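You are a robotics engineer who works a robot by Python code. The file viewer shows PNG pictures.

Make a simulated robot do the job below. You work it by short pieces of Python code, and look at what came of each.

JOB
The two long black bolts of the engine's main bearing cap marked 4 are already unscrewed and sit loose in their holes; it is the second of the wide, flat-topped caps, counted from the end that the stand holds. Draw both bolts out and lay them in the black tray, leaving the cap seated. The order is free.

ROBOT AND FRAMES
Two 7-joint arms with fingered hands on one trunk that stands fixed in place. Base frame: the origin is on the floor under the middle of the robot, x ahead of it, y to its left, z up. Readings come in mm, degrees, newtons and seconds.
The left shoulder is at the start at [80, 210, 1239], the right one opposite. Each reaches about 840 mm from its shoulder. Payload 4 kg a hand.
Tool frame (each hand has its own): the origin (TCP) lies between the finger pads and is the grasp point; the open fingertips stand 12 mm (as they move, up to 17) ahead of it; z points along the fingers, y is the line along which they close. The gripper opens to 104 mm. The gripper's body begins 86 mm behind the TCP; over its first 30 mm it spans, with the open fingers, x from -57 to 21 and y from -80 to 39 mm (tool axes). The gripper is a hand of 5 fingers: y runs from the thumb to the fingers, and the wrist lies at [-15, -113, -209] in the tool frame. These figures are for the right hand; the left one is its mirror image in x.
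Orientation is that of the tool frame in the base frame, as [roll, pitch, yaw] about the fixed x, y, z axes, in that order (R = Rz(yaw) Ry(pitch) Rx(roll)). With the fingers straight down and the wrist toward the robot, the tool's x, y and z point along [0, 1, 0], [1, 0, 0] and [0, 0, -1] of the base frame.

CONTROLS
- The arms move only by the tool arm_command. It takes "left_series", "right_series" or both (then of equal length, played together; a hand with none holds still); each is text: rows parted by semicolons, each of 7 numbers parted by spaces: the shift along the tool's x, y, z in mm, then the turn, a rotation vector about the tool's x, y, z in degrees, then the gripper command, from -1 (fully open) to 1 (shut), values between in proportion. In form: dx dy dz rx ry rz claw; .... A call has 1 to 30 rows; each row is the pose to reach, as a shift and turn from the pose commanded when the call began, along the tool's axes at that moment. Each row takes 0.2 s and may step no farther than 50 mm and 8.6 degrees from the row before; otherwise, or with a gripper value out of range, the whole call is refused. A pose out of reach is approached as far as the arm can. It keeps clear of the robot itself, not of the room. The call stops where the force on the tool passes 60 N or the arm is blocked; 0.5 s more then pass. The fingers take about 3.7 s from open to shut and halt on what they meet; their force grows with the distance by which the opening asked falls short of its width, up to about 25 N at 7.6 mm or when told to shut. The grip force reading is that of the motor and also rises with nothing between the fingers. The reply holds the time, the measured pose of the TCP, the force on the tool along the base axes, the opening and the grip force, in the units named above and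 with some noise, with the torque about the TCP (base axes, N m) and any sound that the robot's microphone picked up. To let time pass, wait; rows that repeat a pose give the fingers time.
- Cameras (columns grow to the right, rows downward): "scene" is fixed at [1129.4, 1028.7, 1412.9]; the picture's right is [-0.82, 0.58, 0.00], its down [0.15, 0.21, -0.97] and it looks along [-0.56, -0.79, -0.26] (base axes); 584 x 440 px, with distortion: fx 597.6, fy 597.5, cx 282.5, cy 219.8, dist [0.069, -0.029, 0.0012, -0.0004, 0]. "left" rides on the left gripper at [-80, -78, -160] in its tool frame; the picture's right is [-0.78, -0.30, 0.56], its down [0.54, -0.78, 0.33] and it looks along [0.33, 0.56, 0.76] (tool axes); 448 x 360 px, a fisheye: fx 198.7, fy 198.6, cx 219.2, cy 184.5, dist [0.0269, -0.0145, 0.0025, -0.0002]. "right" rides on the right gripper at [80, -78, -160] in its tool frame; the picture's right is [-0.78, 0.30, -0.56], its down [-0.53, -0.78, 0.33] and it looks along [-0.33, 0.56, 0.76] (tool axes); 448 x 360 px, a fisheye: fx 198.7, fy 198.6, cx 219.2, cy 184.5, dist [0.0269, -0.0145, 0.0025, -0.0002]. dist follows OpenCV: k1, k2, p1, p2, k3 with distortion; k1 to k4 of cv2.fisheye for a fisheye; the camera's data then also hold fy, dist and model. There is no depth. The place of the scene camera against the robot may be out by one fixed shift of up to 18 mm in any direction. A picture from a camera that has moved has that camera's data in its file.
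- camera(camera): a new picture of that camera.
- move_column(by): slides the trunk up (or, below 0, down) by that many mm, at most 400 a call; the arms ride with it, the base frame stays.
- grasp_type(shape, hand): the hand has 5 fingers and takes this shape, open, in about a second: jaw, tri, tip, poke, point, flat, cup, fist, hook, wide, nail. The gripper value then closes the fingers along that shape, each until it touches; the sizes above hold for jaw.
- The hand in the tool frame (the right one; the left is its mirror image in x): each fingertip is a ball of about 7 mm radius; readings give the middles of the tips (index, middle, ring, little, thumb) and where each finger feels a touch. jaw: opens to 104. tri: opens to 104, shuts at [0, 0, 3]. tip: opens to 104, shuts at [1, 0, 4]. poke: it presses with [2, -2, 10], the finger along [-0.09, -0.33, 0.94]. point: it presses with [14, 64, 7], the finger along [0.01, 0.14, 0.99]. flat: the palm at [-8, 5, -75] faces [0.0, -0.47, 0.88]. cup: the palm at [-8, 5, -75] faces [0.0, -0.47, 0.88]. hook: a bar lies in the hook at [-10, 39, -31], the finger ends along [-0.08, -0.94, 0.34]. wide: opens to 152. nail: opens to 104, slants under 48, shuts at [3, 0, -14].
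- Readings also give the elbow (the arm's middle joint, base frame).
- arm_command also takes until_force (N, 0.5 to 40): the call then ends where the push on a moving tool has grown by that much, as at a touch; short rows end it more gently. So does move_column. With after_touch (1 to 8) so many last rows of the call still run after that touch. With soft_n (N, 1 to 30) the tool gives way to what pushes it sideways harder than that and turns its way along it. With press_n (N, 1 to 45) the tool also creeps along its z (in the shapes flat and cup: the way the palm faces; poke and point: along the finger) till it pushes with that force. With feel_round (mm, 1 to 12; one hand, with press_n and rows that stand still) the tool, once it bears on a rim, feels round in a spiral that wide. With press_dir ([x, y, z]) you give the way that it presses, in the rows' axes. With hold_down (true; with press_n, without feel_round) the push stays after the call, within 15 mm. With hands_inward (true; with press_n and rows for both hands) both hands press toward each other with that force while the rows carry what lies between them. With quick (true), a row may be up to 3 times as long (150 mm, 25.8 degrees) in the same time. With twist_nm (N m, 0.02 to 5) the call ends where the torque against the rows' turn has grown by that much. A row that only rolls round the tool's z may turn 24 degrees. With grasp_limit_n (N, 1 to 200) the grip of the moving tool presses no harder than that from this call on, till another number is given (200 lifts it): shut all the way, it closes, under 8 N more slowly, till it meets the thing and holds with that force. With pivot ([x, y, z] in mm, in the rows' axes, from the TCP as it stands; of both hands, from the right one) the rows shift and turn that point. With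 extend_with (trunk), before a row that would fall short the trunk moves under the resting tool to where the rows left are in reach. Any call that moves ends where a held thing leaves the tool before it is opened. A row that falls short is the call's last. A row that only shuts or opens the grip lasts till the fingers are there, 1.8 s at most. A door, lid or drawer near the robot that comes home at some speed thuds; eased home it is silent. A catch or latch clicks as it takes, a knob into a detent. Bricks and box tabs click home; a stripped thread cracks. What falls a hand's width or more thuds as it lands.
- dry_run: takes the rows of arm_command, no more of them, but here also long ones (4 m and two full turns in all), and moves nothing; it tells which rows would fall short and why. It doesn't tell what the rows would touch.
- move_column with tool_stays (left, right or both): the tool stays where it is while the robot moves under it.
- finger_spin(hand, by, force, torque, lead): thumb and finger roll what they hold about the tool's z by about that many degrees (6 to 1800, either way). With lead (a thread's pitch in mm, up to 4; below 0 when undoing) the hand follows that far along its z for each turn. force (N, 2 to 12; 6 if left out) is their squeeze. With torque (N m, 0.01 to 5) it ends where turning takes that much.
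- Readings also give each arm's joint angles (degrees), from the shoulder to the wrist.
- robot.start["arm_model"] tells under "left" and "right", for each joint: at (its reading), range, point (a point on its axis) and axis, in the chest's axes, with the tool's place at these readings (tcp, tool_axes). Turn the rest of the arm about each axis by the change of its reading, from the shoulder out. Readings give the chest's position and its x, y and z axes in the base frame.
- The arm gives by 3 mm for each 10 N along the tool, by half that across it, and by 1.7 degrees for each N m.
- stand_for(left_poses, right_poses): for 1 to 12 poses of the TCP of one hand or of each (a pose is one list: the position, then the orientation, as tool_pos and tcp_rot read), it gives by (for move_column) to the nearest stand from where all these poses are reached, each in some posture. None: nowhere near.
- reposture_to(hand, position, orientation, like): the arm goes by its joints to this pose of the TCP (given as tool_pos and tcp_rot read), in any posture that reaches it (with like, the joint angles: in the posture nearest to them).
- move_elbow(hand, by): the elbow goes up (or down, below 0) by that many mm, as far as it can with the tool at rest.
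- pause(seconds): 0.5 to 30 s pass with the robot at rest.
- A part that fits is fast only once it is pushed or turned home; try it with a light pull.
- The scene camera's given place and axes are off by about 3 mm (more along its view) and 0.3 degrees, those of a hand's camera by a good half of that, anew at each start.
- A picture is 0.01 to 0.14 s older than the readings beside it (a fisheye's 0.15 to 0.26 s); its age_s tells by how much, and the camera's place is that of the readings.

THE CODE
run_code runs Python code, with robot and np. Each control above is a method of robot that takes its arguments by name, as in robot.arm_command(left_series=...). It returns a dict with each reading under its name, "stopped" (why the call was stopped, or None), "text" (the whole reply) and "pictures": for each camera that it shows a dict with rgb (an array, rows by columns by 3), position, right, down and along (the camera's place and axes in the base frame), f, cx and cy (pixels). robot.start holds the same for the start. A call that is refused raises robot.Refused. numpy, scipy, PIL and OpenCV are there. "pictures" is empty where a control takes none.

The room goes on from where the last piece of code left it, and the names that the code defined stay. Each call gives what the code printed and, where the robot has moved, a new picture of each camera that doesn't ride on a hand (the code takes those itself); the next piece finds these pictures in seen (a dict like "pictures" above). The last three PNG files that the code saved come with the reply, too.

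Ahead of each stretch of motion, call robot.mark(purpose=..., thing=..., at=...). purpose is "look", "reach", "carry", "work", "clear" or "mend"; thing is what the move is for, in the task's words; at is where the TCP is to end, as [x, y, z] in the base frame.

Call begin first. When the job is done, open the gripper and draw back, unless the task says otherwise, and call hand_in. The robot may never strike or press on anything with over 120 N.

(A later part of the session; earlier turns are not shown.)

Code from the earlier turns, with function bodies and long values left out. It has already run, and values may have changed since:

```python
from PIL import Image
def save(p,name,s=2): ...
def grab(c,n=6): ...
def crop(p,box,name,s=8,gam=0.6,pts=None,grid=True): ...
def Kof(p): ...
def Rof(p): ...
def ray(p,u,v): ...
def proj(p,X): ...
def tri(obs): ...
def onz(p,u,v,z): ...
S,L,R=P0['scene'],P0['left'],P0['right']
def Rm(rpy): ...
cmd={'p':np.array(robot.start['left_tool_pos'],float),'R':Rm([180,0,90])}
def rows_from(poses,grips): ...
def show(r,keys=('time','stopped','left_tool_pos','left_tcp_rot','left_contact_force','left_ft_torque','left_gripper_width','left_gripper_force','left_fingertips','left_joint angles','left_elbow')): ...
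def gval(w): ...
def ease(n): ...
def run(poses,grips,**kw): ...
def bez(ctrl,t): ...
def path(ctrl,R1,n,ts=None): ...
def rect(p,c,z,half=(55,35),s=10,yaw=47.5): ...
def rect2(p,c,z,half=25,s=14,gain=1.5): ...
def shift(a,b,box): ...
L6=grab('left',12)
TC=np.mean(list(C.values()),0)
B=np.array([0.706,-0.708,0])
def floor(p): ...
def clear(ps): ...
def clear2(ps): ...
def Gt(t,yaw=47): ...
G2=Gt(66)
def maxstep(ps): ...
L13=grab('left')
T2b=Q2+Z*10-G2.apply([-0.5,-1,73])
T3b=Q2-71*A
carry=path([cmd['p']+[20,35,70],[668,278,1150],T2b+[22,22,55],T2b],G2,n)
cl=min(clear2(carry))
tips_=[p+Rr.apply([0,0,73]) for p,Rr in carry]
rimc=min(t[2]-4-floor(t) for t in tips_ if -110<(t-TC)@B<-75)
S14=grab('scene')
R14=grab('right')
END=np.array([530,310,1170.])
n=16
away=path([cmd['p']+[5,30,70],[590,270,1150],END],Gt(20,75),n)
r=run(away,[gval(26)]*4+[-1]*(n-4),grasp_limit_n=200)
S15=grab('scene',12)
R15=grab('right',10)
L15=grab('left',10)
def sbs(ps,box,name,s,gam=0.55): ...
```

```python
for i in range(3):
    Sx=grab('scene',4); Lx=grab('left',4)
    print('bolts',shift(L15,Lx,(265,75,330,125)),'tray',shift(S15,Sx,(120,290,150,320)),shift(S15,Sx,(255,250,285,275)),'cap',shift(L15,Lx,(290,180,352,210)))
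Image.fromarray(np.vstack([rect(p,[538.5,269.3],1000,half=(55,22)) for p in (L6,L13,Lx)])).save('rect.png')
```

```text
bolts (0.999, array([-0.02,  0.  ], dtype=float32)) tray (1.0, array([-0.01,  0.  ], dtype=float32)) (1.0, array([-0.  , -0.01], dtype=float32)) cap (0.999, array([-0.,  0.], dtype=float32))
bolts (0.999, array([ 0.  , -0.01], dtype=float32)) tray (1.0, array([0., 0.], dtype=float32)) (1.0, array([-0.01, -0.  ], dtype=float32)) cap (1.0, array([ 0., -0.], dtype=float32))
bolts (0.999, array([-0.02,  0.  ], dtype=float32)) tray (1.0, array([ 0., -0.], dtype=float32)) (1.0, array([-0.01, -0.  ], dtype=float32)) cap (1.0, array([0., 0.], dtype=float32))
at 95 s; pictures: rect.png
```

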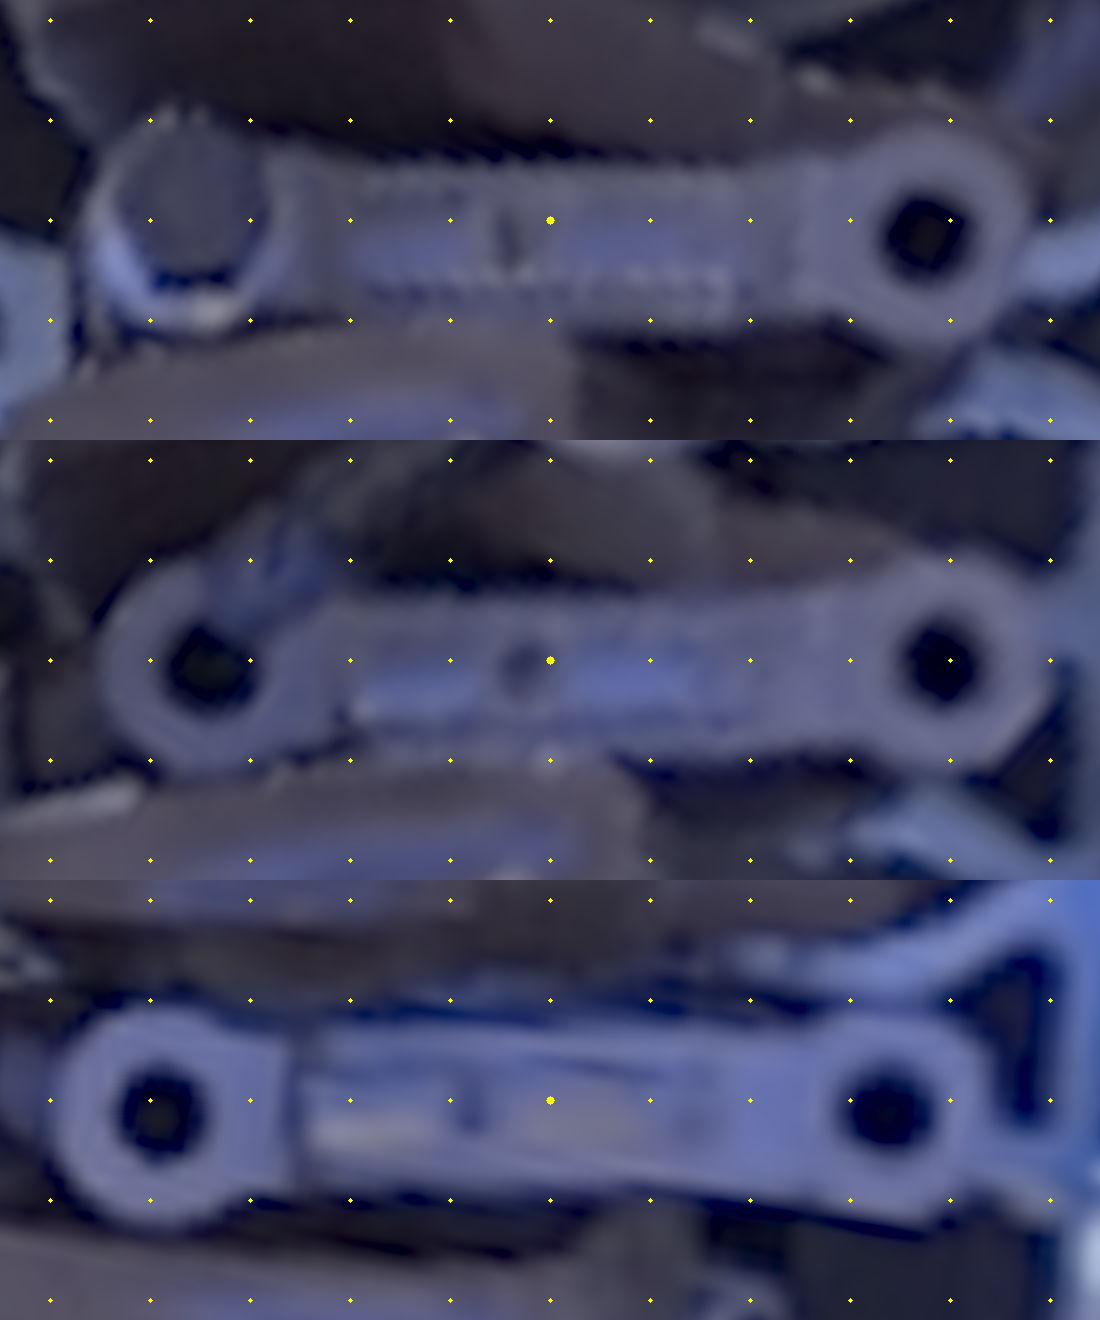

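Request:
hand_in()

```text
Handed in.
```

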